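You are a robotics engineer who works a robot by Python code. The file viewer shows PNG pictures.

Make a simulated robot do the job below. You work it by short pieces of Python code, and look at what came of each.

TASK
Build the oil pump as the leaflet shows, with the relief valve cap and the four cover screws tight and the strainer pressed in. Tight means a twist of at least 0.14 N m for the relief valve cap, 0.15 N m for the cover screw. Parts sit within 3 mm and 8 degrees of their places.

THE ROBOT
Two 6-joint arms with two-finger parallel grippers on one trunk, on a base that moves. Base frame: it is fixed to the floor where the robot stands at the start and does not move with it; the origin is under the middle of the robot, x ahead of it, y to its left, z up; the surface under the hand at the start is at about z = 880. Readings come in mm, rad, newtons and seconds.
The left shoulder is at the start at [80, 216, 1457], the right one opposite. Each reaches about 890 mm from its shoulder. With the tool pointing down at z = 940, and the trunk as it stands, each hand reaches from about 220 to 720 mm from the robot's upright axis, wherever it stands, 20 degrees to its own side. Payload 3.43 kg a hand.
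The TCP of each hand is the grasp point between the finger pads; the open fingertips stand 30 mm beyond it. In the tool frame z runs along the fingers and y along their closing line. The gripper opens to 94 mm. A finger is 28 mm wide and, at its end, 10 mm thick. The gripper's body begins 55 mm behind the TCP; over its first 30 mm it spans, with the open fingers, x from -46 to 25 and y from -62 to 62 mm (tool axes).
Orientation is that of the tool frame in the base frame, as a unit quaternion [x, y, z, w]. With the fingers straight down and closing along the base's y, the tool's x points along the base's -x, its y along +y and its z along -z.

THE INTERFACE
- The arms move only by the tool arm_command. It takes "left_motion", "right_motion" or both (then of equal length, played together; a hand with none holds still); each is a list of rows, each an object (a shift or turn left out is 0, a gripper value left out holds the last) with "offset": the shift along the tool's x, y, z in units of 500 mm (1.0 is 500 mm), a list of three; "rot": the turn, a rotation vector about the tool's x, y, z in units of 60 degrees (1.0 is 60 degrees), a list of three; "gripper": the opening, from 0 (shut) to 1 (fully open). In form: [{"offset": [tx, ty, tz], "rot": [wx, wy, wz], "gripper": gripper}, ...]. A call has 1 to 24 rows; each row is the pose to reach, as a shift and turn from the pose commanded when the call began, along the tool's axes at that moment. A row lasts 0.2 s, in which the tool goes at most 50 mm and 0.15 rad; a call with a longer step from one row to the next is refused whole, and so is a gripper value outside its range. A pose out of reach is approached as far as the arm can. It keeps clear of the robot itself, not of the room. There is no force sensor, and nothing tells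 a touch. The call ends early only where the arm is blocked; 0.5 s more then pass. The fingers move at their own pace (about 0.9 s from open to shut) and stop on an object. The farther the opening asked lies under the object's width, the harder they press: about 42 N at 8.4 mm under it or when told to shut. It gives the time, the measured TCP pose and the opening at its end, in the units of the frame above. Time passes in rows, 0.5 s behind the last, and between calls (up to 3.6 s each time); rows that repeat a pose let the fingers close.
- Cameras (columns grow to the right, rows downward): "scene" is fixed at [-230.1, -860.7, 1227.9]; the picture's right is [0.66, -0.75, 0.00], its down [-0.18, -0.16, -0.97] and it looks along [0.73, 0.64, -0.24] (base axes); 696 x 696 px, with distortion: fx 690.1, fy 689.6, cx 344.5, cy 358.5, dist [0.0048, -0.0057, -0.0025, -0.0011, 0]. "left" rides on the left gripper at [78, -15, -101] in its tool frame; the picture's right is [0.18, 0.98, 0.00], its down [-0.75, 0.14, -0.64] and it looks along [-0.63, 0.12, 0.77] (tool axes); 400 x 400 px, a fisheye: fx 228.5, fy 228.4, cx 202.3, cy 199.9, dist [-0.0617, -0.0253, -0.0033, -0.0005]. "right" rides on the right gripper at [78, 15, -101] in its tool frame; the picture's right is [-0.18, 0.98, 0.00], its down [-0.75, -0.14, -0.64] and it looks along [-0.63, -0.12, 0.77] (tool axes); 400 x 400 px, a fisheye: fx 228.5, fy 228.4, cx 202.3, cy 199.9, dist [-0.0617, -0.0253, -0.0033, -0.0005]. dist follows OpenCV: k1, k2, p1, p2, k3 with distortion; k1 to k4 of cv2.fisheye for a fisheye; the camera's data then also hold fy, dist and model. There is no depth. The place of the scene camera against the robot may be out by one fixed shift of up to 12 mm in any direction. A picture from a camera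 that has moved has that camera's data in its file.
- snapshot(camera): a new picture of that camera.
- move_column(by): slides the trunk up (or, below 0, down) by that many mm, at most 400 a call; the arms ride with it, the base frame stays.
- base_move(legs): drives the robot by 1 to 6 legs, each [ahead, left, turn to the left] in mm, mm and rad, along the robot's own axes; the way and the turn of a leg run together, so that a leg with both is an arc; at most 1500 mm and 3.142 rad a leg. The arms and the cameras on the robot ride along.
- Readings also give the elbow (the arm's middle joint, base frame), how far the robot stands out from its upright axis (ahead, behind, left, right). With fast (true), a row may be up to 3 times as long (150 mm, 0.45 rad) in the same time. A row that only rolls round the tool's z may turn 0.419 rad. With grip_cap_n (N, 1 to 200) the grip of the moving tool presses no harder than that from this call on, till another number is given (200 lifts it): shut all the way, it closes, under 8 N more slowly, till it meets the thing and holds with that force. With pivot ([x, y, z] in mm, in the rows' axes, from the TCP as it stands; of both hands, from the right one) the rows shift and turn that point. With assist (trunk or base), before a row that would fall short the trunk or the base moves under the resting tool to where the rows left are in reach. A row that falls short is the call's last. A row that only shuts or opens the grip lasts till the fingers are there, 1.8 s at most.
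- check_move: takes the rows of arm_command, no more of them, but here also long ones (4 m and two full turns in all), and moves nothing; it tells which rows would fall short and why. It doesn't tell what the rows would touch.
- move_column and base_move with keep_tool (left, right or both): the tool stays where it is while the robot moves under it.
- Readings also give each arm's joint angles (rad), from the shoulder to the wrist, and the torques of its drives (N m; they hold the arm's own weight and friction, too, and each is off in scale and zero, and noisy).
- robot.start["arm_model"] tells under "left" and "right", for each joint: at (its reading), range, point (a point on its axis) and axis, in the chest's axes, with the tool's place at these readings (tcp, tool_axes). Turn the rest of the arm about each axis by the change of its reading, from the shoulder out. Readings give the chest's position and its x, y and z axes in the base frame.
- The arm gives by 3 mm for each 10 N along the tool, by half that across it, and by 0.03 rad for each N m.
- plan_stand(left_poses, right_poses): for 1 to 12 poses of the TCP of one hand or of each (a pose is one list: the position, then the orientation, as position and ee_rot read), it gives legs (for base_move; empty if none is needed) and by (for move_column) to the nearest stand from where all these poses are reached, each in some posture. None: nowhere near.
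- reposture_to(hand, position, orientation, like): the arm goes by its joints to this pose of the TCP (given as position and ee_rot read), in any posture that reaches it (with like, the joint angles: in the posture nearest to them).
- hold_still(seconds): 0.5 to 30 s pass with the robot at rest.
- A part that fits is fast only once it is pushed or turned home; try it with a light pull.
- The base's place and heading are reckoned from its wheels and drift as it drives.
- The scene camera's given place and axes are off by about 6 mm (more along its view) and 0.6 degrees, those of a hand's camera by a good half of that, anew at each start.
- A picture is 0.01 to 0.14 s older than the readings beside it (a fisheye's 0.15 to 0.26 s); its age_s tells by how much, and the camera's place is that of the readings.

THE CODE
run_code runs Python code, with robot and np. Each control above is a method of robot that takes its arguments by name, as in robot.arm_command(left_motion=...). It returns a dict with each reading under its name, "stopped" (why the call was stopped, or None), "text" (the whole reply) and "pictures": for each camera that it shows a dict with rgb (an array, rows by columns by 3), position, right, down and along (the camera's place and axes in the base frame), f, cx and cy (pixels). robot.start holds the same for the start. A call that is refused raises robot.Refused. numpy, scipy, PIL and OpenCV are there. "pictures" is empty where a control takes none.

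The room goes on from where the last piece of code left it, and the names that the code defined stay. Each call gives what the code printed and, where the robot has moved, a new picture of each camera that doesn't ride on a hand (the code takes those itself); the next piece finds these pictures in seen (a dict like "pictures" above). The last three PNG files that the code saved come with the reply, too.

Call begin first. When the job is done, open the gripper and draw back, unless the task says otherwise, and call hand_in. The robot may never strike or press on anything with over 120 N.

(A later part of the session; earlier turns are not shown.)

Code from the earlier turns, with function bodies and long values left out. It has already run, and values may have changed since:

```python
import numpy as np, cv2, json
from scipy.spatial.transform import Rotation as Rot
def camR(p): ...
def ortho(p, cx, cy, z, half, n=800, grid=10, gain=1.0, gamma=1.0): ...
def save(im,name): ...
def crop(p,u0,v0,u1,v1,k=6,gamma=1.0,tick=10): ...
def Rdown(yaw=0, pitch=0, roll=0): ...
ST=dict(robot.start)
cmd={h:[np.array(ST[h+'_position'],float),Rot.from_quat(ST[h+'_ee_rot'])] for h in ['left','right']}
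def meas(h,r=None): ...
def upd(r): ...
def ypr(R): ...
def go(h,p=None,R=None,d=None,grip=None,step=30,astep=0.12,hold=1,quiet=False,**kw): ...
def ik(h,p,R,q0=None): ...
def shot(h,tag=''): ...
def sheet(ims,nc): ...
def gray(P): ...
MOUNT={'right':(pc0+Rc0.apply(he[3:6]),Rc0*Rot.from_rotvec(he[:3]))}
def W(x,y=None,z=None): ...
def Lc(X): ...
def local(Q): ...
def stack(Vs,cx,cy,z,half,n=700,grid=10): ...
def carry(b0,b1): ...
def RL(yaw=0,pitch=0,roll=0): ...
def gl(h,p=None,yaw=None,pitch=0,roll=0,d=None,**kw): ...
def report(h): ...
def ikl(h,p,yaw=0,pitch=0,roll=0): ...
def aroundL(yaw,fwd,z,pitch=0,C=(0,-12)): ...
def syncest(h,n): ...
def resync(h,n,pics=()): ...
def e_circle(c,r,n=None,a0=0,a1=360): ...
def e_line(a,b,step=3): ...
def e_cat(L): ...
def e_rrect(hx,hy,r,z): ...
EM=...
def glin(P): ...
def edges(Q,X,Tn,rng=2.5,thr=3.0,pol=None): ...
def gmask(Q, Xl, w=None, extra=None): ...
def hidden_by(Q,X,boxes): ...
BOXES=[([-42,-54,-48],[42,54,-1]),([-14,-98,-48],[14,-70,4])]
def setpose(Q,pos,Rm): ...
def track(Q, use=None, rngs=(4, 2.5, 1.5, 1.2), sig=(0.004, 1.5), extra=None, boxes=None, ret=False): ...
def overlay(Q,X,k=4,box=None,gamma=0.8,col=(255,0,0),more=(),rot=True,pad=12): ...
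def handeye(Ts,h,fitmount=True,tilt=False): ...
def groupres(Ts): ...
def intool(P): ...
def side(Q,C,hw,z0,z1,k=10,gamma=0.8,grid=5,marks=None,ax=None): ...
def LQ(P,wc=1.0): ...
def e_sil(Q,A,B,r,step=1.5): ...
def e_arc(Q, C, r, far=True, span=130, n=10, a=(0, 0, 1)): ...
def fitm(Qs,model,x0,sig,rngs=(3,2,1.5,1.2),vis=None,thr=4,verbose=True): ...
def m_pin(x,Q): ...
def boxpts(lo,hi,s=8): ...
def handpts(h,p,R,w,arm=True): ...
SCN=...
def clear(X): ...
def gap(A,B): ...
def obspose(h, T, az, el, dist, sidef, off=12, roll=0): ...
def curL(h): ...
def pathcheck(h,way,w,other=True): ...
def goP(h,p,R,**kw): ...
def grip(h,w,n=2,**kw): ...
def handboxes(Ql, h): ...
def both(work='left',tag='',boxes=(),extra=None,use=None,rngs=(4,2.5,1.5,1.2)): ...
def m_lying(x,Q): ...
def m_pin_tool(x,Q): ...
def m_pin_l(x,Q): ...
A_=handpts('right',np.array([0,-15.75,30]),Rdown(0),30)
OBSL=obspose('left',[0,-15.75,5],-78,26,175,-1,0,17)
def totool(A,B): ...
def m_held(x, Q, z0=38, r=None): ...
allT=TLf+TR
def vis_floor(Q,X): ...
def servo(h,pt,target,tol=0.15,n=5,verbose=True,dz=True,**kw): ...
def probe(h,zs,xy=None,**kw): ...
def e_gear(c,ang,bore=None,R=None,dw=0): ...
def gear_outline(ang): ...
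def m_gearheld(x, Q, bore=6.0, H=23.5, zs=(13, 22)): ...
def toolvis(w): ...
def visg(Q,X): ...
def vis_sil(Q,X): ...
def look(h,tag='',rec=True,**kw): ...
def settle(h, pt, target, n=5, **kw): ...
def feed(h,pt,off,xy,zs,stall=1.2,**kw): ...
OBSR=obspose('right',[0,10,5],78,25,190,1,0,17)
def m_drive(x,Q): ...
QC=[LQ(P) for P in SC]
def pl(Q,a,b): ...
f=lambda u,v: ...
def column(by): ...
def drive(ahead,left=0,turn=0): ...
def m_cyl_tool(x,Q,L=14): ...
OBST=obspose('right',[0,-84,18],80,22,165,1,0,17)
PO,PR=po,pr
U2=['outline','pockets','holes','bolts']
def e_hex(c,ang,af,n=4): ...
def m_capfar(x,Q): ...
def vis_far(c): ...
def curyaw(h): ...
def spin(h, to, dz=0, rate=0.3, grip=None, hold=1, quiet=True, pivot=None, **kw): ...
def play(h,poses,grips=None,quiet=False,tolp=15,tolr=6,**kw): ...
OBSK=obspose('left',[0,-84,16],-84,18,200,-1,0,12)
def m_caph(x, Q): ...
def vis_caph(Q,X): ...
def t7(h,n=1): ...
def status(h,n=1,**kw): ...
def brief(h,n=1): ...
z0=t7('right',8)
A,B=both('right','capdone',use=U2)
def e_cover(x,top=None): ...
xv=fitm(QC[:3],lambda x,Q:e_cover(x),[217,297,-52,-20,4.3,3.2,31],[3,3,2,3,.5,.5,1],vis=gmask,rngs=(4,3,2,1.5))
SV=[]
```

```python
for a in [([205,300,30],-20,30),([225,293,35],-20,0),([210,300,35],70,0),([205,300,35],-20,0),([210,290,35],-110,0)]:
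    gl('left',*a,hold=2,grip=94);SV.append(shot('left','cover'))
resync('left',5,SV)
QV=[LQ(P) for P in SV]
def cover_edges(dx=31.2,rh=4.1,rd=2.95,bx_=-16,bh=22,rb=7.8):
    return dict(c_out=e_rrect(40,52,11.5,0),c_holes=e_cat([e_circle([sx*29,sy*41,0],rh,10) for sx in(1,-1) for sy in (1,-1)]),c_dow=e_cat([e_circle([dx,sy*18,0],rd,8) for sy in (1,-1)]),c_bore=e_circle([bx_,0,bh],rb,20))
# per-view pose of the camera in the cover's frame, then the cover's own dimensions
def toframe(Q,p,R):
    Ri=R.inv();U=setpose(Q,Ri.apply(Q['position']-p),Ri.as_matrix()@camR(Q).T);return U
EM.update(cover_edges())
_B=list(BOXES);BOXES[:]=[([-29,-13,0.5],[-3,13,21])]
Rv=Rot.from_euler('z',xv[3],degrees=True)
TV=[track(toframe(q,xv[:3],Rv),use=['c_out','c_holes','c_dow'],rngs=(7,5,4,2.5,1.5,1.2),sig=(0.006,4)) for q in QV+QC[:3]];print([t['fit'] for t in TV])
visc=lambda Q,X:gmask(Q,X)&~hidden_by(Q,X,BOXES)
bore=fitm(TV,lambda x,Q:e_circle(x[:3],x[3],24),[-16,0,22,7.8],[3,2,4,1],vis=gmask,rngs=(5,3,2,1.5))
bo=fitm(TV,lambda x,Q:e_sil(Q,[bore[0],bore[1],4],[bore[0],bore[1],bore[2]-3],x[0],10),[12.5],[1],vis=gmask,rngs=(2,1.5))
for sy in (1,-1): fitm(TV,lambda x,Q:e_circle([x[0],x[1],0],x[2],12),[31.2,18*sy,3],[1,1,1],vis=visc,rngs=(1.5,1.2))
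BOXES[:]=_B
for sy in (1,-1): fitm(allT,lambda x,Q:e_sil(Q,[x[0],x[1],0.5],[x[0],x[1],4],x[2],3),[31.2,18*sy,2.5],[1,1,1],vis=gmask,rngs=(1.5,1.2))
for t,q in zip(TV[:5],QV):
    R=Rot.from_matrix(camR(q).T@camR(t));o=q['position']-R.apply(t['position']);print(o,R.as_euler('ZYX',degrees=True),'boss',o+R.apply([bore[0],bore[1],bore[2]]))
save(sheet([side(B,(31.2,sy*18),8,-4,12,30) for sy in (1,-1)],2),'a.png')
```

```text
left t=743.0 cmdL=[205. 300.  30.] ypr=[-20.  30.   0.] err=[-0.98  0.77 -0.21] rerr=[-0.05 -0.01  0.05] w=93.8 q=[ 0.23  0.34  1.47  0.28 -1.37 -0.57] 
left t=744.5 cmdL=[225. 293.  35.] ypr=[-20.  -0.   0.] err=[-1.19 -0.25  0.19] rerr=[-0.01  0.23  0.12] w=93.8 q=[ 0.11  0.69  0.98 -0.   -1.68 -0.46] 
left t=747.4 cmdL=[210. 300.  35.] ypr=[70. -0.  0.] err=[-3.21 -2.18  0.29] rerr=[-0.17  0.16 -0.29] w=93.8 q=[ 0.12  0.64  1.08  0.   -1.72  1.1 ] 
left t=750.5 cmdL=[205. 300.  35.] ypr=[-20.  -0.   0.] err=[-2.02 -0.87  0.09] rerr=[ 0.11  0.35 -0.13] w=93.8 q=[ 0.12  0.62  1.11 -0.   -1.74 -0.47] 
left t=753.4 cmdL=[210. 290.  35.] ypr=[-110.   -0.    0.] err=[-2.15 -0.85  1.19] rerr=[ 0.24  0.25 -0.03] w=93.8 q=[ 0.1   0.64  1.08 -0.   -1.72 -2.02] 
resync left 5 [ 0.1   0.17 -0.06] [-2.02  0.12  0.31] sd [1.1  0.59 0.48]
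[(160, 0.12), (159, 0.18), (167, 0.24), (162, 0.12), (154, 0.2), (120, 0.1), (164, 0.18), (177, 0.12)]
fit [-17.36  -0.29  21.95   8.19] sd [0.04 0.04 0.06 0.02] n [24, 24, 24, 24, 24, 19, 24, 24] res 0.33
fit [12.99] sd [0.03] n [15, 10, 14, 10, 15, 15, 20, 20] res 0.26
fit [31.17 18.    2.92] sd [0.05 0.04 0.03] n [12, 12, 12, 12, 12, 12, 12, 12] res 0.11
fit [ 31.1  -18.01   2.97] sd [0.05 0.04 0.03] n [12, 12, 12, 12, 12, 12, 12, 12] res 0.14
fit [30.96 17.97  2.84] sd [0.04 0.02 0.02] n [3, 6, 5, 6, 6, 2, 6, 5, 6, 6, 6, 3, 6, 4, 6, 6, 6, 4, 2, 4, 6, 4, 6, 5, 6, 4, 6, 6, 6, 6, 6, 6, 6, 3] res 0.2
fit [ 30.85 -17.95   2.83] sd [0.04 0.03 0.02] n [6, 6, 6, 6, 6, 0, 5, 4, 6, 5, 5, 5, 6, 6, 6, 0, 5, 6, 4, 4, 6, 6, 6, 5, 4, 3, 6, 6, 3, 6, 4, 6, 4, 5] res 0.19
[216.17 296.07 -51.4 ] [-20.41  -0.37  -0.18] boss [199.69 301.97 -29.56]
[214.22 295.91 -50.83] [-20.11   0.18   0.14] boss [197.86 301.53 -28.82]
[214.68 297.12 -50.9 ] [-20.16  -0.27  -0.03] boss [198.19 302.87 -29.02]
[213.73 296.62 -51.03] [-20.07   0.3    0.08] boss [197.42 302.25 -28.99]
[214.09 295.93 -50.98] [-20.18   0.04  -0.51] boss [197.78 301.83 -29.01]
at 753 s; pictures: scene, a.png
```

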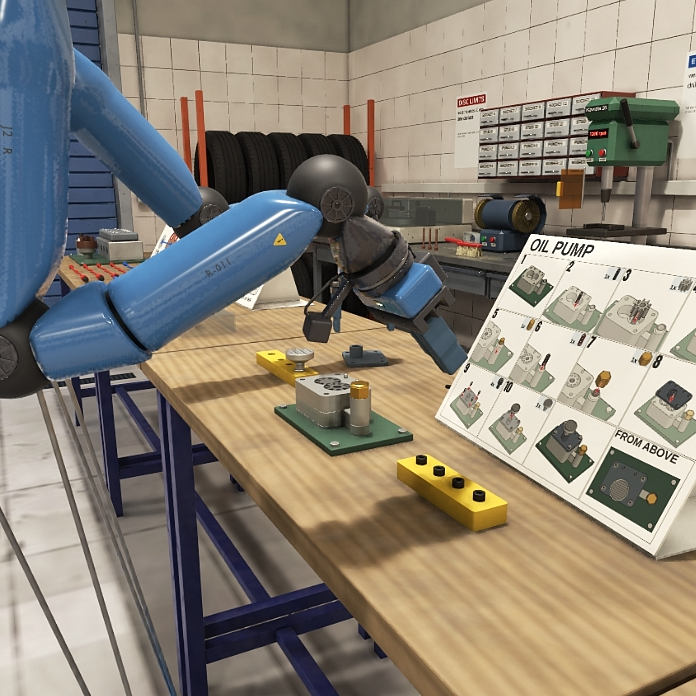

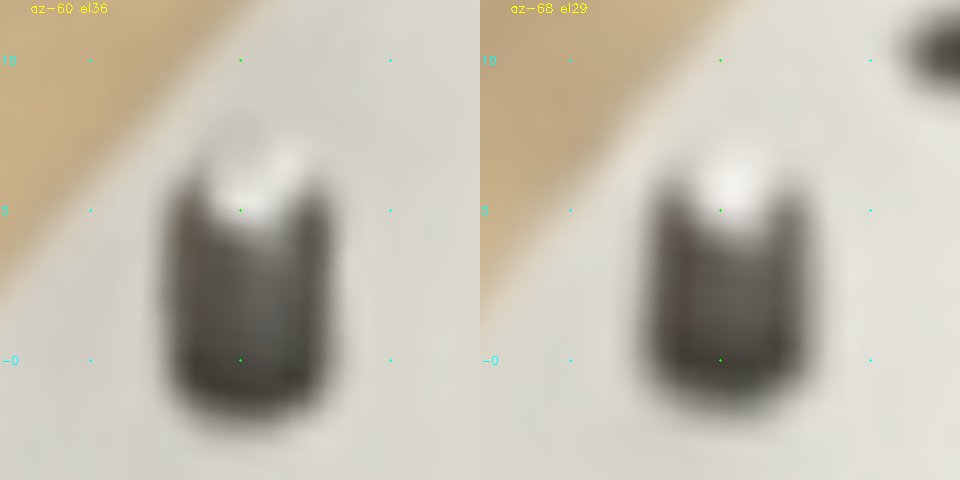

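```python
EM.update(cover_edges(31.05,4.1,2.95,-17.3,22,8.2))
CBOX=[([-30.5,-13.2,0.5],[-4.2,13.2,21])]
def coverpose(A,guess,use=('c_out','c_holes','c_dow','c_bore'),rngs=(4,2.5,1.5,1.2),sig=(0.02,3),extra_boxes=()):
    # A: camera in some frame; guess=(p,R) of the cover's top face in that frame
    _B=list(BOXES);BOXES[:]=CBOX+list(extra_boxes)
    try: t=track(toframe(A,*guess),use=list(use),rngs=rngs,sig=sig)
    finally: BOXES[:]=_B
    R=Rot.from_matrix(camR(A).T@camR(t));return A['position']-R.apply(t['position']),R,t
gl('left',[197.9,302.1,15],-110.15,grip=42,hold=2,quiet=True);gl('left',[197.9,302.1,-17.3],step=8,hold=2)
Rg=Rdown(-90).inv();g0=(np.array([0,0,33.7])-Rg.apply([-17.3,0,0]),Rg)
def cov_in_tool():
    Qt=intool(shot('left','cover held'));p,R,t=coverpose(Qt,g0);print('boss in tool',p+R.apply([-17.3,0,0]),'rot',np.degrees((R*Rg.inv()).as_rotvec()),t['fit']);return p,R,t
p,R,t=cov_in_tool()
b=p+R.apply([-17.3,0,0])
if np.hypot(b[0],b[1])>0.6: go('left',d=cmd['left'][1].apply([b[0],b[1],0]),hold=2)
grip('left',0,4,grip_cap_n=30);cov_in_tool()
gl('left',d=[0,0,8],step=3,hold=2);cov_in_tool()
upd(robot.hold_still(seconds=4));p,R,t=cov_in_tool()
save(overlay(t,t['obs'][0],6),'a.png')
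```

```text
left t=756.5 cmdL=[197.9 302.1 -17.3] ypr=[-110.15   -0.      0.  ] err=[0.5  0.42 0.39] rerr=[0.16 0.   0.01] w=51.7 q=[ 0.13  0.61  0.97 -0.   -1.58 -2.05] 
boss in tool [-0.33  0.05 34.22] rot [0.48 0.07 0.32] (142, 0.23)
left t=758.3 cmdL=[197.9 302.1 -17.3] ypr=[-110.15   -0.      0.  ] err=[-0.47 -0.64  0.89] rerr=[0.08 0.08 0.01] w=25.7 q=[ 0.13  0.61  0.97 -0.   -1.58 -2.05] 
boss in tool [ 0.05 -0.31 34.91] rot [ 0.26 -0.4   0.24] (118, 0.2)
left t=759.4 cmdL=[197.9 302.1  -9.3] ypr=[-110.15   -0.      0.  ] err=[ 0.27 -0.33  0.19] rerr=[0.08 0.08 0.01] w=25.7 q=[ 0.13  0.61  1.   -0.   -1.6  -2.05] 
boss in tool [ 0.13 -0.34 34.68] rot [ 0.42 -0.26  0.21] (118, 0.26)
boss in tool [ 0.15 -0.33 34.69] rot [ 0.4  -0.28  0.25] (115, 0.26)
at 763 s; pictures: scene, a.png
```

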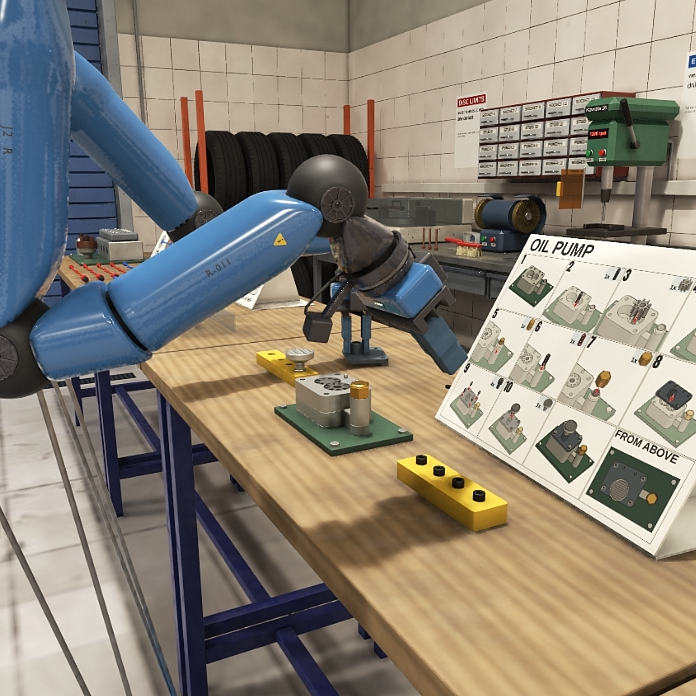

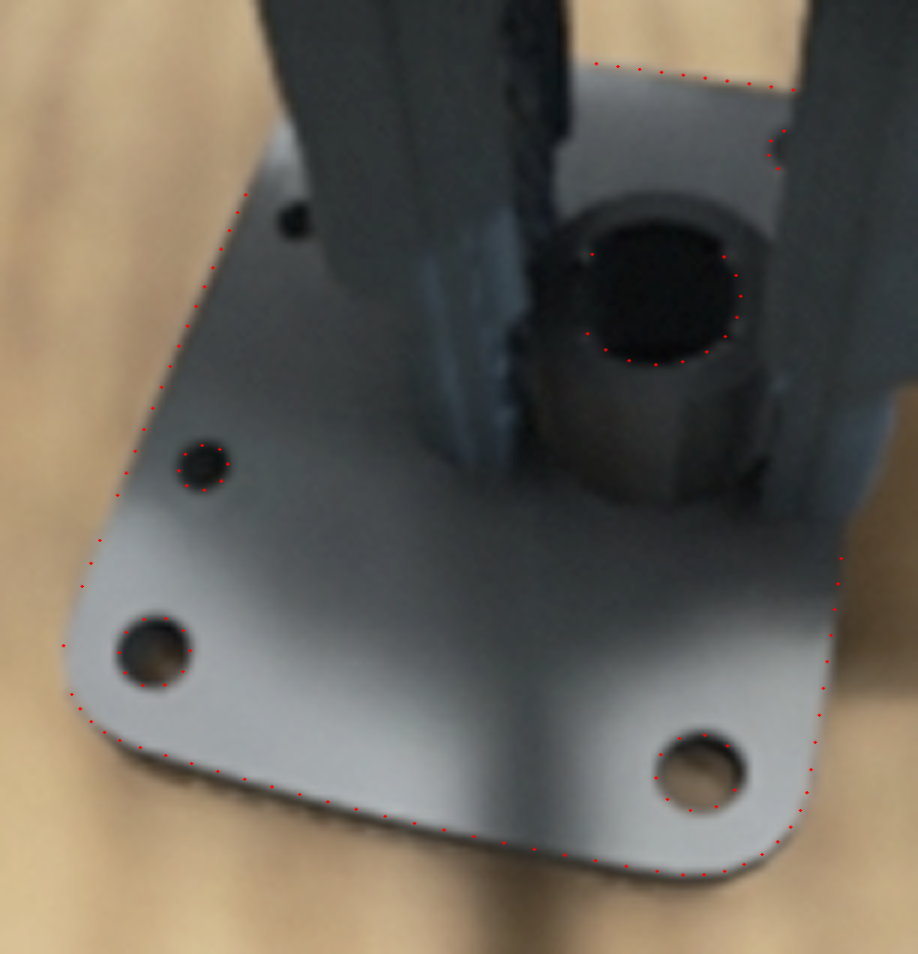

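```python
gl('left',d=[0,0,30],step=8,quiet=True);gl('left',[195,150,22],-90,step=10,astep=0.06,hold=2);cov_in_tool()
drive(-100);cov_in_tool();column(50);CT=cov_in_tool()
def e_plate(x):
    hx,y0,y1,z=x[:4];return e_cat([e_line([hx,y0+3,z],[hx,y1-3,z],5),e_line([hx-3,y1,z],[-hx+3,y1,z],5),e_line([-hx,y1-3,z],[-hx,y0+3,z],5),e_line([-hx+3,y0,z],[hx-3,y0,z],5)])
def vis_plate(Q,X):
    # only sides whose own flank is hidden (far sides)
    o=Q['position'];far=np.where(np.abs(X[:,0])>59,np.sign(X[:,0])*(o[0]-X[:,0])<0,np.sign(X[:,1])*(o[1]-X[:,1])<0)
    return gmask(Q,X)&~hidden_by(Q,X,BOXES)&far
xp=fitm(allT,lambda x,Q:e_plate(x),[60,-120,76,-48],[1,1,1,2],vis=vis_plate,rngs=(2,1.5,1.2))
A_=np.vstack([handpts('left',np.array([-17.3,0,42]),Rdown(-90),42),boxpts([-42,-54,0],[42,54,50])])
for az,el,dist,off,roll in [(45,30,200,0,10),(55,30,200,0,15),(65,32,200,0,15),(75,30,200,0,15),(35,30,210,0,20)]:
    p,R=obspose('right',[0,-5,5],az,el,dist,1,off,roll);B_=handpts('right',p,R,0)
    q,e,m=ik('right',W(p),PR*R,[0.2,0.3,0,1.1,1.1,-1.4,-0.3]);print((az,el,dist,off,roll),p,q,round(e,1),round(m,2),clear(B_),gap(A_,B_))
```

```text
left t=768.3 cmdL=[195. 150.  22.] ypr=[-90.  -0.   0.] err=[ 0.22  0.67 -1.21] rerr=[-0.25  0.03  0.1 ] w=25.7 q=[-0.14  0.59  1.12  0.   -1.71 -1.42] 
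boss in tool [ 0.31 -0.43 34.21] rot [0.64 0.16 0.24] (123, 0.26)
base [1.7, 2.7, -0.4] None
left t=770.1 cmdL=[ 92.36 148.19  22.39] ypr=[-90.06   0.03   0.25] err=[0. 0. 0.] rerr=[0. 0. 0.] w=25.7 q=[-0.15  0.59  1.12 -0.   -1.71 -1.42] 
right t=770.1 cmdL=[-104.72 -272.37  111.59] ypr=[-0.1  40.26 -0.16] err=[0. 0. 0.] rerr=[0. 0. 0.] w=0.2 q=[ 0.31 -0.28  2.38  0.2  -1.42 -0.27] 
boss in tool [ 0.22 -0.49 34.41] rot [0.23 0.08 0.18] (123, 0.21)
left t=771.3 cmdL=[ 92.36 148.19  72.39] ypr=[-90.06   0.03   0.25] err=[ 0.16 -0.37 -1.7 ] rerr=[0.13 0.19 0.  ] w=25.7 q=[-0.15  0.59  1.12 -0.   -1.71 -1.42] 
right t=771.3 cmdL=[-104.72 -272.37  161.59] ypr=[-0.1  40.26 -0.16] err=[ 1.61 -0.73 -0.4 ] rerr=[-0.02  0.11 -0.01] w=0.2 q=[ 0.31 -0.28  2.38  0.2  -1.43 -0.27] 
boss in tool [ 0.24 -0.45 34.36] rot [0.35 0.09 0.25] (125, 0.25)
Traceback (most recent call last):
  File "code89", line 10, in <module>
    xp=fitm(allT,lambda x,Q:e_plate(x),[60,-120,76,-48],[1,1,1,2],vis=vis_plate,rngs=(2,1.5,1.2))
  File "code23", line 22, in fitm
    s=least_squares(f,x,loss='cauchy' if rng<2 else 'soft_l1',f_scale=2,x_scale=np.minimum(sig,1));x=s.x
  File "code23", line 21, in f
    def f(x): return np.concatenate([((proj(Q,model(x,Q)[0][o[2]])-o[0])*o[1]).sum(1)*o[3]/0.25 for Q,o in zip(Qs,O)]+[(x-x0)/sig])
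                                              ~~~~~~~~~~~~~^^^^^^
IndexError: boolean index did not match indexed array along axis 0; size of axis is 122 but size of corresponding boolean axis is 120
at 771 s; pictures: scene
```

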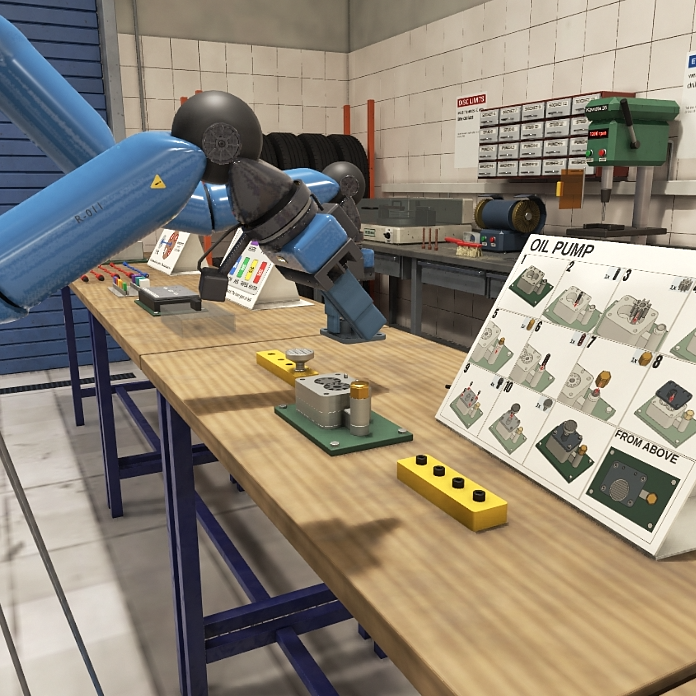

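```python
print(curL('left'),curL('right'))
print(SCN)
print(BOXES)
print(OBSR,OBST,OBSL,OBSK)
```

```text
(array([ 92.36, 148.19,  72.39]), Rotation.from_matrix(array([[ 0.,  1.,  0.],
                            [ 1., -0., -0.],
                            [-0.,  0., -1.]]))) (array([-104.72, -272.37,  161.59]), Rotation.from_matrix(array([[-0.76,  0.  ,  0.65],
                            [ 0.  ,  1.  , -0.  ],
                            [-0.65, -0.  , -0.76]])))
{'table': ([-180, -900, -90], [600, 900, -56]), 'plate': ([-60, -120, -56], [60, 76, -44]), 'body': ([-40, -52, -48], [40, 52, 8]), 'tower': ([-14, -98, -48], [14, -70, 24]), 'rackS': ([-28, -375, -56], [24, -215, -24]), 'rackL': ([12, 185, -56], [66, 372, 0]), 'cap': ([-127, -58, -56], [-97, -28, -38]), 'idler': ([-118, -412, -56], [-74, -368, -32])}
[([-42, -54, -48], [42, 54, -1]), ([-14, -98, -48], [14, -70, 4]), ([-6, -22, -24], [6, -10, -1])]
(array([ 62.46, -78.41,  45.77]), Rotation.from_matrix(array([[-0.96, -0.2 ,  0.19],
                            [ 0.08,  0.46,  0.89],
                            [-0.26,  0.87, -0.42]]))) (array([  69.18, -149.35,   45.5 ]), Rotation.from_matrix(array([[-0.96, -0.23,  0.16],
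                            [ 0.06,  0.4 ,  0.91],
                            [-0.27,  0.89, -0.37]]))) (array([62.94, 64.27, 50.07]), Rotation.from_matrix(array([[-0.96,  0.2 ,  0.19],
                            [-0.07,  0.47, -0.88],
                            [-0.26, -0.86, -0.44]]))) (array([68.41, 20.44, 52.76]), Rotation.from_matrix(array([[-0.98,  0.18,  0.1 ],
                            [-0.04,  0.32, -0.95],
                            [-0.2 , -0.93, -0.31]])))
at 771 s; pictures: none, as the robot has not moved
```

```python
Bl=np.vstack([handpts('left',np.array([-17.3,0,z]),Rdown(-90),26) for z in (41,60,80)])
for az in (45,60,75,90):
  for el in (25,32):
    for roll in (0,15):
        p,R=obspose('right',[5,-5,5],az,el,195,1,0,roll)
        q,e,m=ik('right',W(p),PR*R)
        B=handpts('right',p,R,0)
        print(az,el,roll,p.round(0),'e',round(e,1),'m',round(m,2),'gap',gap(Bl,B),clear(B))
p,R=OBSR;print('OBSR',gap(Bl,handpts('right',p,R,0)), p+R.apply(MOUNT['right'][0]))
```

```text
45 25 0 [  -2. -122.   27.] e 0.0 m 1.04 gap 55.9 {'body': 40, 'tower': 0, 'rackS': 18}
45 25 15 [   5. -117.   45.] e 0.0 m 0.99 gap 58.4 {'body': 43, 'tower': 0}
45 32 0 [   0. -120.   37.] e 0.0 m 0.95 gap 39.9 {'body': 41, 'tower': 0, 'rackS': 38}
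45 32 15 [   9. -113.   55.] e 0.0 m 0.91 gap 44.2 {'body': 44, 'tower': 3}
60 25 0 [  28. -120.   27.] e 0.0 m 0.79 gap 71.3 {'body': 36, 'tower': 9, 'rackS': 19}
60 25 15 [  34. -113.   45.] e 0.0 m 0.78 gap 66.9 {'body': 38, 'tower': 15}
60 32 0 [  30. -117.   37.] e 0.0 m 0.76 gap 56.2 {'body': 38, 'tower': 9, 'rackS': 38}
60 32 15 [  37. -109.   55.] e 0.0 m 0.75 gap 54.5 {'body': 40, 'tower': 20}
75 25 0 [  57. -110.   27.] e 0.0 m 0.61 gap 76.2 {'body': 30, 'tower': 30, 'rackS': 29}
75 25 15 [  61. -102.   45.] e 0.0 m 0.59 gap 61.4 {'body': 33, 'tower': 37, 'rackS': 43}
75 32 0 [  58. -107.   37.] e 0.0 m 0.59 gap 64.1 {'body': 31, 'tower': 31}
75 32 15 [ 63. -97.  55.] e 0.0 m 0.58 gap 51.0 {'body': 35, 'tower': 40}
90 25 0 [ 83. -93.  27.] e 8.7 m 0.18 gap 70.4 {'body': 32, 'rackS': 41, 'leaflet': 24}
90 25 15 [ 85. -84.  45.] e 0.9 m 0.18 gap 56.5 {'body': 37, 'leaflet': 27}
90 32 0 [ 83. -90.  37.] e 0.0 m 0.51 gap 55.0 {'body': 33, 'leaflet': 34}
90 32 15 [ 85. -79.  55.] e 0.0 m 0.49 gap 46.3 {'body': 39, 'leaflet': 36}
OBSR 46.1 [ -35.8  -158.44   85.3 ]
at 771 s; pictures: none, as the robot has not moved
```

```python
p,R=OBSR
pathcheck('right',[(p+[0,-25,70],R),(p+[0,0,8],R)],0)
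print(ST['right_joint angles'])
```

```text
path right joint margin 0.28 gap to other 167.8 {'body': 26, 'tower': 39} q end [ 0.12  0.4   0.    1.    1.15 -1.42 -0.41]
[0.307, -0.276, 0.0, 2.377, 0.197, -1.426, -0.267]
at 771 s; pictures: none, as the robot has not moved
```

```python
p,R=OBSR
goP('right',p+[0,-25,70],R,quiet=True,step=35)
U2=['outline','pockets','holes','bolts']
Ts=[]
for d in ([0,-25,70],[0,-10,35],[0,0,10]):
    goP('right',p+d,R,quiet=True,hold=2)
    P=shot('right','reloc');t=track(LQ(P),use=U2,rngs=(7,5,4,2.5,1.5,1.2),sig=(0.01,4));Ts.append(t)
    print(t['tp']-curL('right')[0],ypr(t['tR']*curL('right')[1].inv()*Rdown(0)),t['fit'])
X=e_cat([EM[k] for k in U2])[0]
save(overlay(Ts[-1],X,4),'a.png');save(overlay(Ts[0],X,5),'b.png')
```

```text
[ 2.1  -0.53 -0.55] [ 0.3   0.08 -0.26] (284, 0.24)
[ 1.2   0.26 -0.56] [ 0.27  0.22 -0.13] (278, 0.24)
[ 1.06  0.06 -0.12] [ 0.39  0.04 -0.04] (272, 0.16)
at 777 s; pictures: scene, a.png, b.png
```

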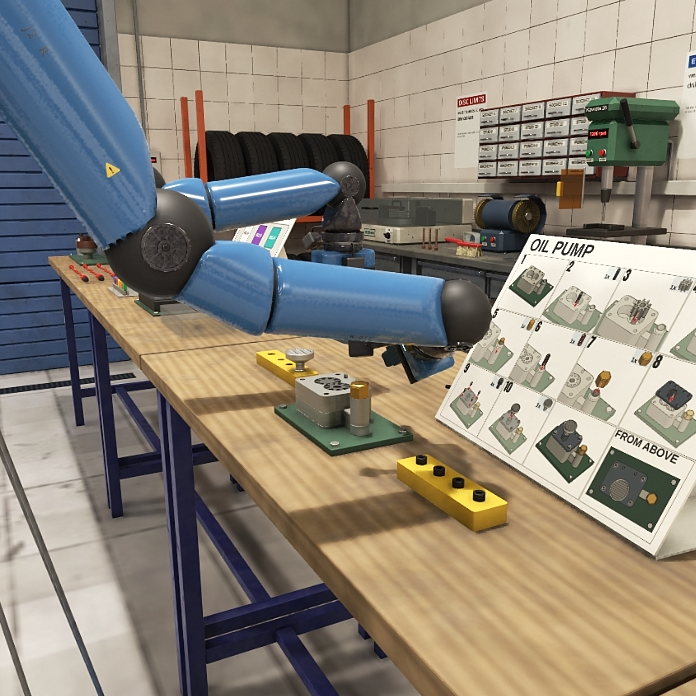

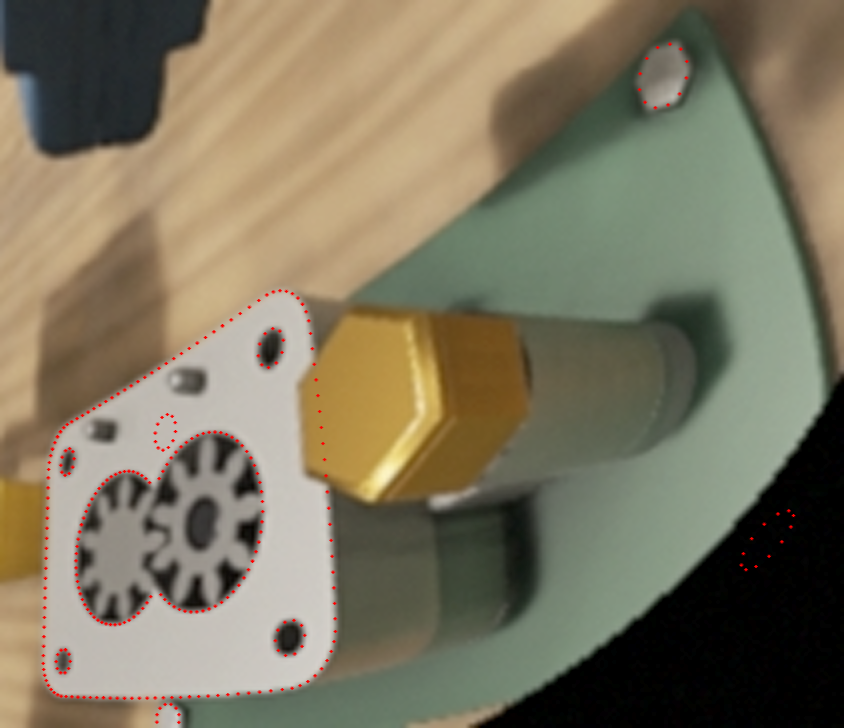

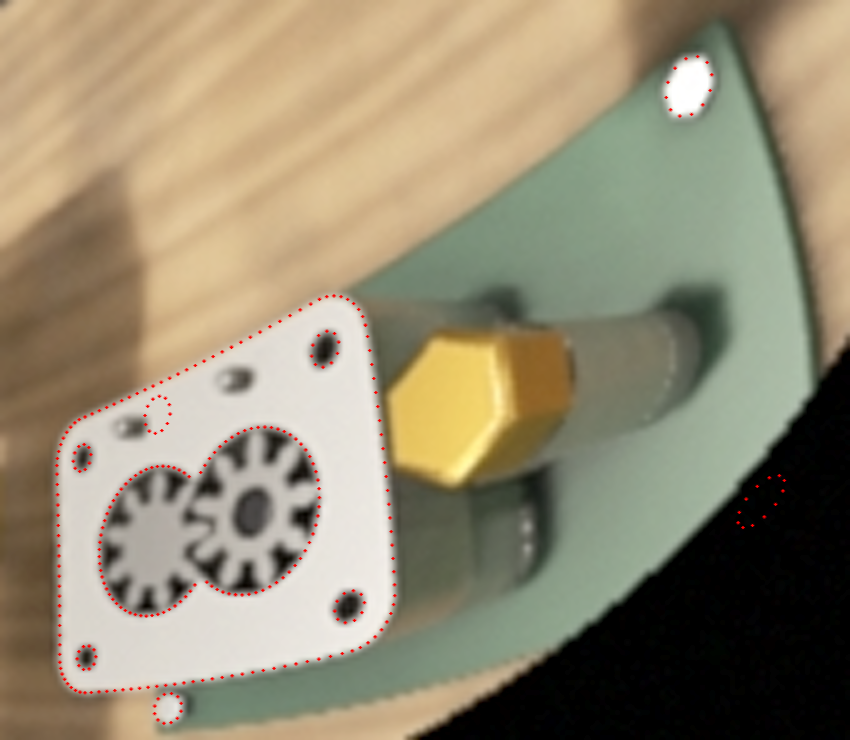

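```python
m,po,pr,r=handeye(Ts,'right',fitmount=False);print(po-PO,np.degrees((pr*PR.inv()).as_rotvec()))
gl('left',[-17.3,120,72.4],-90,step=14,quiet=True)
gl('left',[-17.3,0,66],-90,step=14,hold=3)
PL=shot('left','cover above');PRr=shot('right','cover above')
CT=cov_in_tool()
save(np.hstack([crop(PL,0,0,400,400,2,0.8,0),crop(PRr,0,0,400,400,2,0.8,0)]),'a.png')
```

```text
right mount [  77.73   17.6  -106.17] [ 0.04 -0.21  0.38] sd [0. 0. 0.] pump [ 486.83 -221.1   938.16] [-23.12   0.     0.  ] res sd [0.39 0.67 0.46] [0.06 0.06 0.04]
[-0.37  0.58  0.35] [ 0.   -0.   -0.19]
left t=781.9 cmdL=[-17.3  -0.   66. ] ypr=[-90.  -0.   0.] err=[ 1.48  0.45 -1.21] rerr=[ 0.1  -0.06 -0.06] w=25.7 q=[-0.48  0.4   1.41 -0.   -1.81 -1.09] 
boss in tool [ 0.3  -0.58 34.17] rot [0.13 0.33 0.08] (118, 0.22)
at 782 s; pictures: scene, a.png
```

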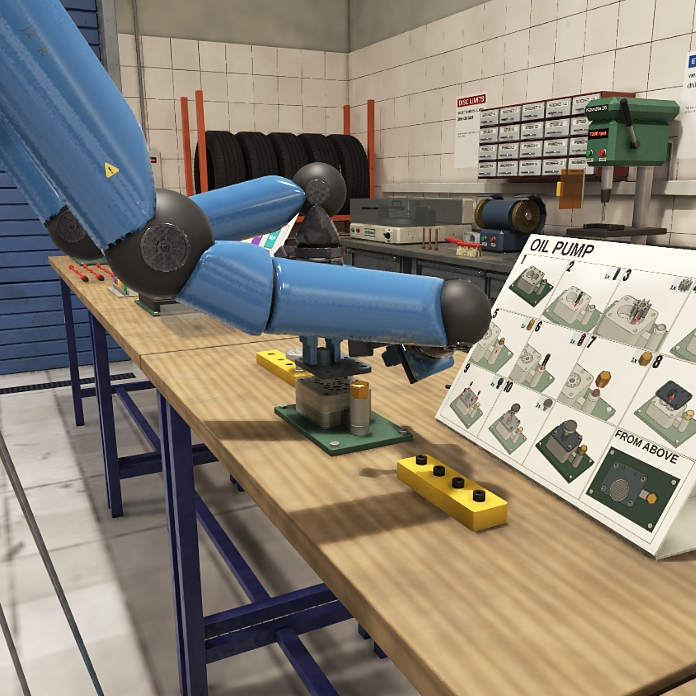

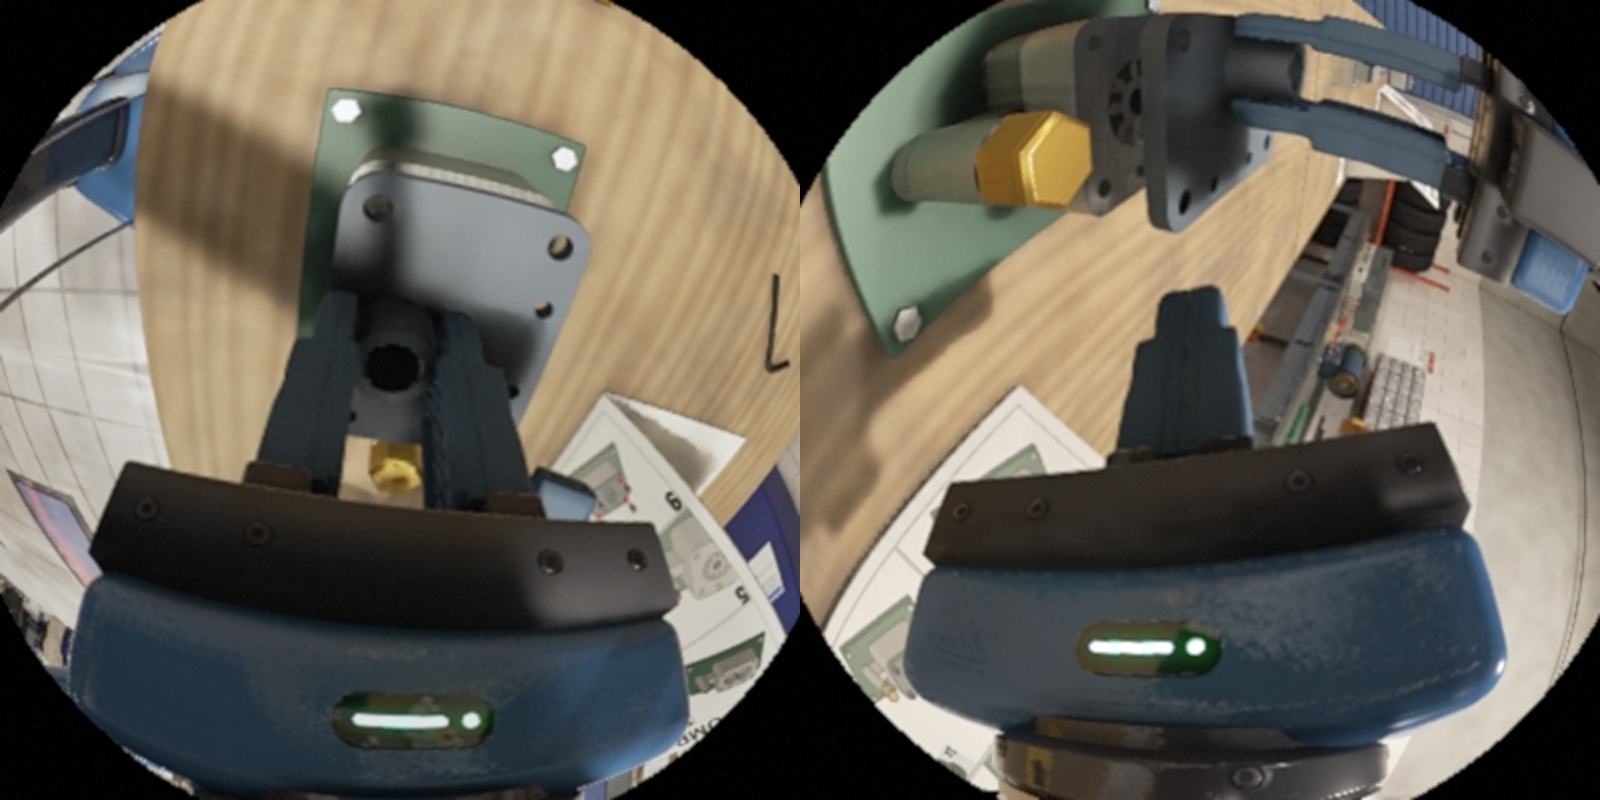

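```python
def covnow():
    p,R=curL('left');return p+R.apply(CT[0]),R*CT[1]
def covbox():
    p,R=covnow();return [(p+[-41.5,-53.5,-8.5],p+[41.5,53.5,1])]
CAPB=[([-15,-99,-48],[15,-69,23.5])]
def covcheck(P,show=True,rngs=(4,2.5,1.5,1.2)):
    h=P['h'];bx=covbox()+CAPB+(handboxes(None,'left') if h=='right' else [])
    A=track(LQ(P,0.3),use=U2,boxes=bx,rngs=rngs)
    g=covnow()
    if h=='left': g=(A['tp']+A['tR'].apply(CT[0]),A['tR']*CT[1])
    eb=[]
    if h=='right':
        hb=handboxes(None,'left')[0];eb=[(hb[0]-g[0],hb[1]-g[0])]
    p,R,t=coverpose(A,g,use=('c_out','c_holes','c_dow'),rngs=rngs,extra_boxes=eb,sig=(0.01,2))
    print(h,'body fit',A['fit'],'tcp-cmd',A['tp']-curL(h)[0],'| cover',p,R.as_euler('ZYX',degrees=True),t['fit'],'dowel holes',(p+R.apply([[31,18,-7],[31,-18,-7]]))[:,:2].ravel()-[31,18,31,-18])
    im=overlay(A,A['obs'][0],4,more=[(p+R.apply(t['obs'][0]),(0,255,0))],gamma=0.6,box=(130,30,310,210) if h=='left' else (30,0,260,180)) if show else None
    return p,R,A,im
a=covcheck(PL);b=covcheck(PRr)
save(a[3],'a.png');save(b[3],'b.png');print(covnow()[0],covnow()[1].as_euler('ZYX',degrees=True))
```

```text
left body fit (50, 0.11) tcp-cmd [ 1.4   0.06 -0.44] | cover [ 0.39  1.16 31.6 ] [-0.78 -0.63 -0.2 ] (90, 0.28) dowel holes [0.7  0.71 0.21 0.71]
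right body fit (87, 0.19) tcp-cmd [ 1.   -1.35 -0.34] | cover [ 0.84  1.13 31.66] [ 0.02 -0.02  0.58] (103, 0.22) dowel holes [0.84 1.21 0.85 1.21]
[-0.58  0.28 31.79] [-0.08  0.13  0.33]
at 782 s; pictures: a.png, b.png
```

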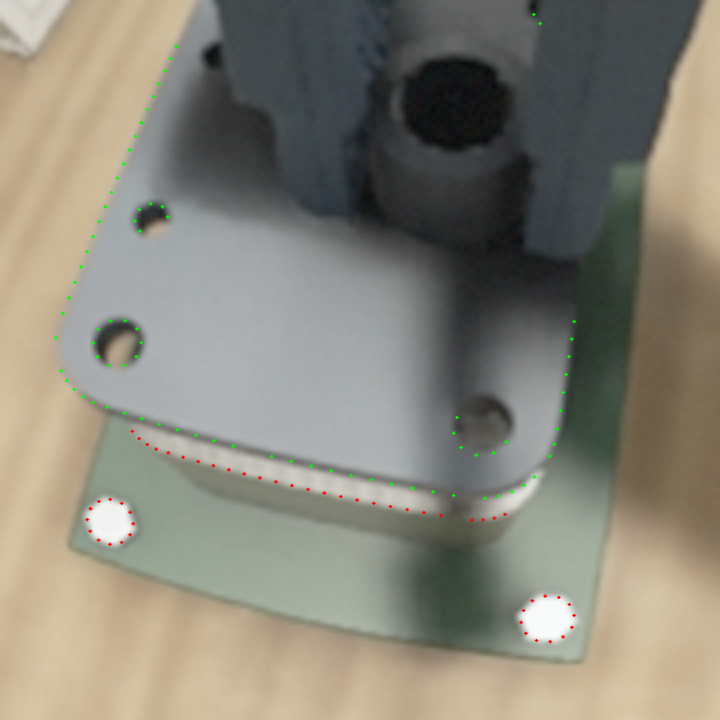

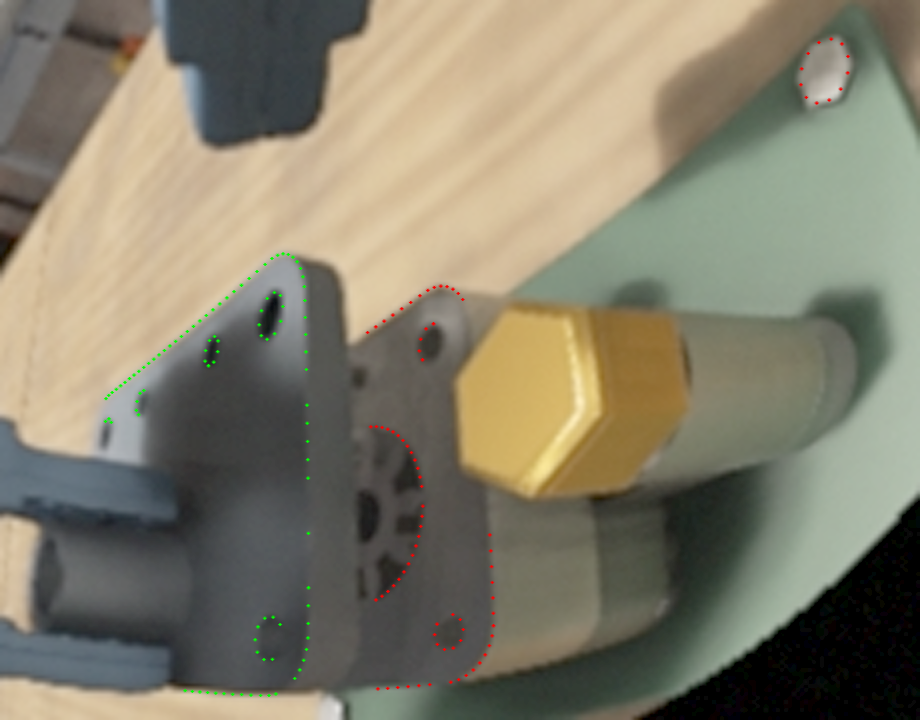

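```python
gl('left',[-17.3-0.8,-0.8,51.5],-90,step=5,hold=3,quiet=True)
def cc(show=True):
    global PL,PRr
    PL=shot('left','cover');PRr=shot('right','cover')
    a=covcheck(PL,show);b=covcheck(PRr,show)
    A=a[2];print('  left via tool',A['tp']+A['tR'].apply(CT[0]),(A['tR']*CT[1]).as_euler('ZYX',degrees=True),'cmd',curL('left')[0],'meas',Lc(meas('left')[0]),'w',ST['left_width'],np.array(ST['left_joint torques'])[[1,3,5,6]])
    if show: save(a[3],'a.png');save(b[3],'b.png')
    return a,b
a,b=cc()
```

```text
left body fit (47, 0.1) tcp-cmd [0.39 4.41 1.92] | cover [-1.43  3.26 19.16] [-0.96 -1.29 -3.05] (102, 0.33) dowel holes [-0.97  2.34 -1.62  2.39]
right body fit (30, 0.13) tcp-cmd [ 1.   -0.65 -0.35] | cover [-0.71  0.67 16.75] [0.34 0.3  0.17] (113, 0.12) dowel holes [-0.86  0.88 -0.64  0.88]
  left via tool [-0.9   2.67 19.27] [-0.03 -0.03 -1.74] cmd [-18.1  -0.8  51.5] meas [-18.13  -0.75  49.99] w 25.7 [17.85  6.37 -0.04 -0.11]
at 783 s; pictures: scene, a.png, b.png
```

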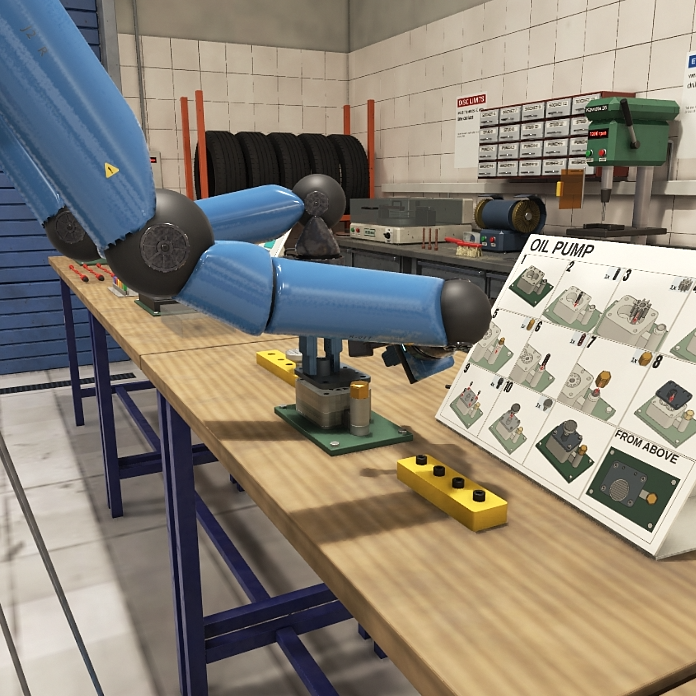

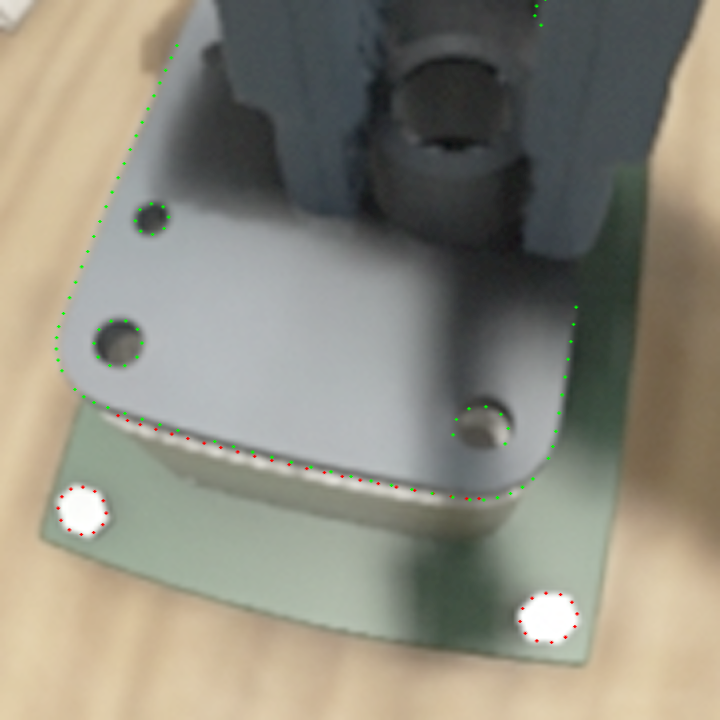

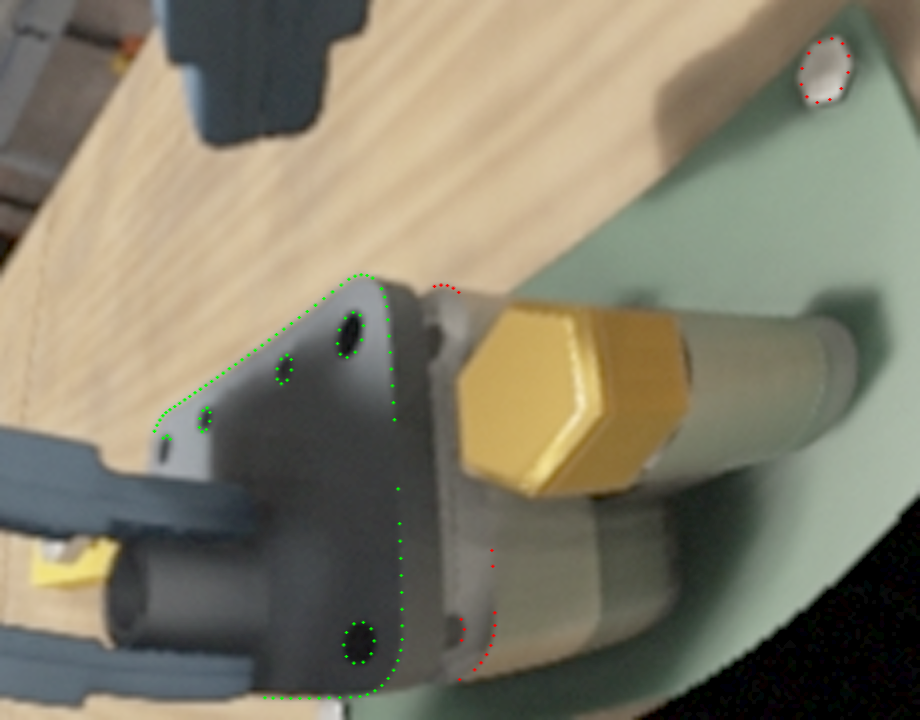

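```python
REFR=Ts[-1]
def shiftimg(a,b,box):
    u0,v0,u1,v1=box;A=a[v0:v1,u0:u1].astype(np.float32).mean(2);B=b[v0:v1,u0:u1].astype(np.float32).mean(2)
    M=np.eye(2,3,dtype=np.float32);cc_,M=cv2.findTransformECC(A,B,M,cv2.MOTION_TRANSLATION,(3,50,1e-4),None,1);return M[:,2].round(2),round(cc_,3)
def cc(show=True):
    global PL,PRr
    PL=shot('left','cover');PRr=shot('right','cover')
    print(' right image shift',shiftimg(REFR['rgb'],PRr['rgb'],(42,148,68,176)),shiftimg(REFR['rgb'],PRr['rgb'],(88,52,140,108)))
    B=dict(REFR);B['rgb']=PRr['rgb']
    for k in list(B):
        if k.startswith('_') or k in('gray','g'): B.pop(k)
    g=covnow();hb=handboxes(None,'left')[0]
    p,R,t=coverpose(B,g,use=('c_out','c_holes','c_dow'),extra_boxes=[(hb[0]-g[0],hb[1]-g[0])],sig=(0.006,2))
    print(' right: cover',p,R.as_euler('ZYX',degrees=True),t['fit'],'dowel holes',(p+R.apply([[31,18,-7],[31,-18,-7]]))[:,:2].ravel()-[31,18,31,-18])
    A=track(LQ(PL,0.3),use=['bolts'],boxes=covbox()+CAPB,sig=(0.002,1.5));p2,R2=A['tp']+A['tR'].apply(CT[0]),A['tR']*CT[1]
    print(' left: cover',p2,R2.as_euler('ZYX',degrees=True),A['fit'],'cmd',curL('left')[0],'meas',Lc(meas('left')[0]),'w',ST['left_width'],np.array(ST['left_joint torques'])[[1,3,5,6]])
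    if show:
        Xb=e_cat([EM['outline']])[0]
        save(overlay(B,Xb,4,more=[(p+R.apply(t['obs'][0]),(0,255,0))],gamma=0.6,box=(30,0,260,180)),'b.png')
        save(overlay(A,np.vstack([Xb,A['obs'][0]]),4,more=[(p2+R2.apply(e_cat([EM[k] for k in('c_out','c_holes','c_dow')])[0]),(0,255,0))],gamma=0.6,box=(130,30,310,210)),'a.png')
    return (p,R),(p2,R2)
print(list(REFR.keys()))
a,b=cc()
```

```text
['position', 'right', 'down', 'along', 'f', 'cx', 'cy', 'fy', 'dist', 'model', 'age_s', 'rgb', 'h', 'tag', 'mp', 'mR', 'cp', 'cR', 'q', 'w', 'id', 'raw', 'tp', 'tR', 'fit', 'obs']
 right image shift (array([ 0.58, -0.79], dtype=float32), 0.984) (array([0.84, 0.31], dtype=float32), 0.891)
 right: cover [ 0.12  4.51 12.18] [ 0.88 -2.82 -1.39] (51, 0.23) dowel holes [0.17 4.81 0.68 4.83]
 left: cover [-0.83  0.32 16.98] [-0.05  0.06  0.4 ] (24, 0.09) cmd [-18.1  -0.8  51.5] meas [-18.13  -0.75  49.99] w 25.7 [17.85  6.37 -0.04 -0.11]
at 783 s; pictures: b.png, a.png
```

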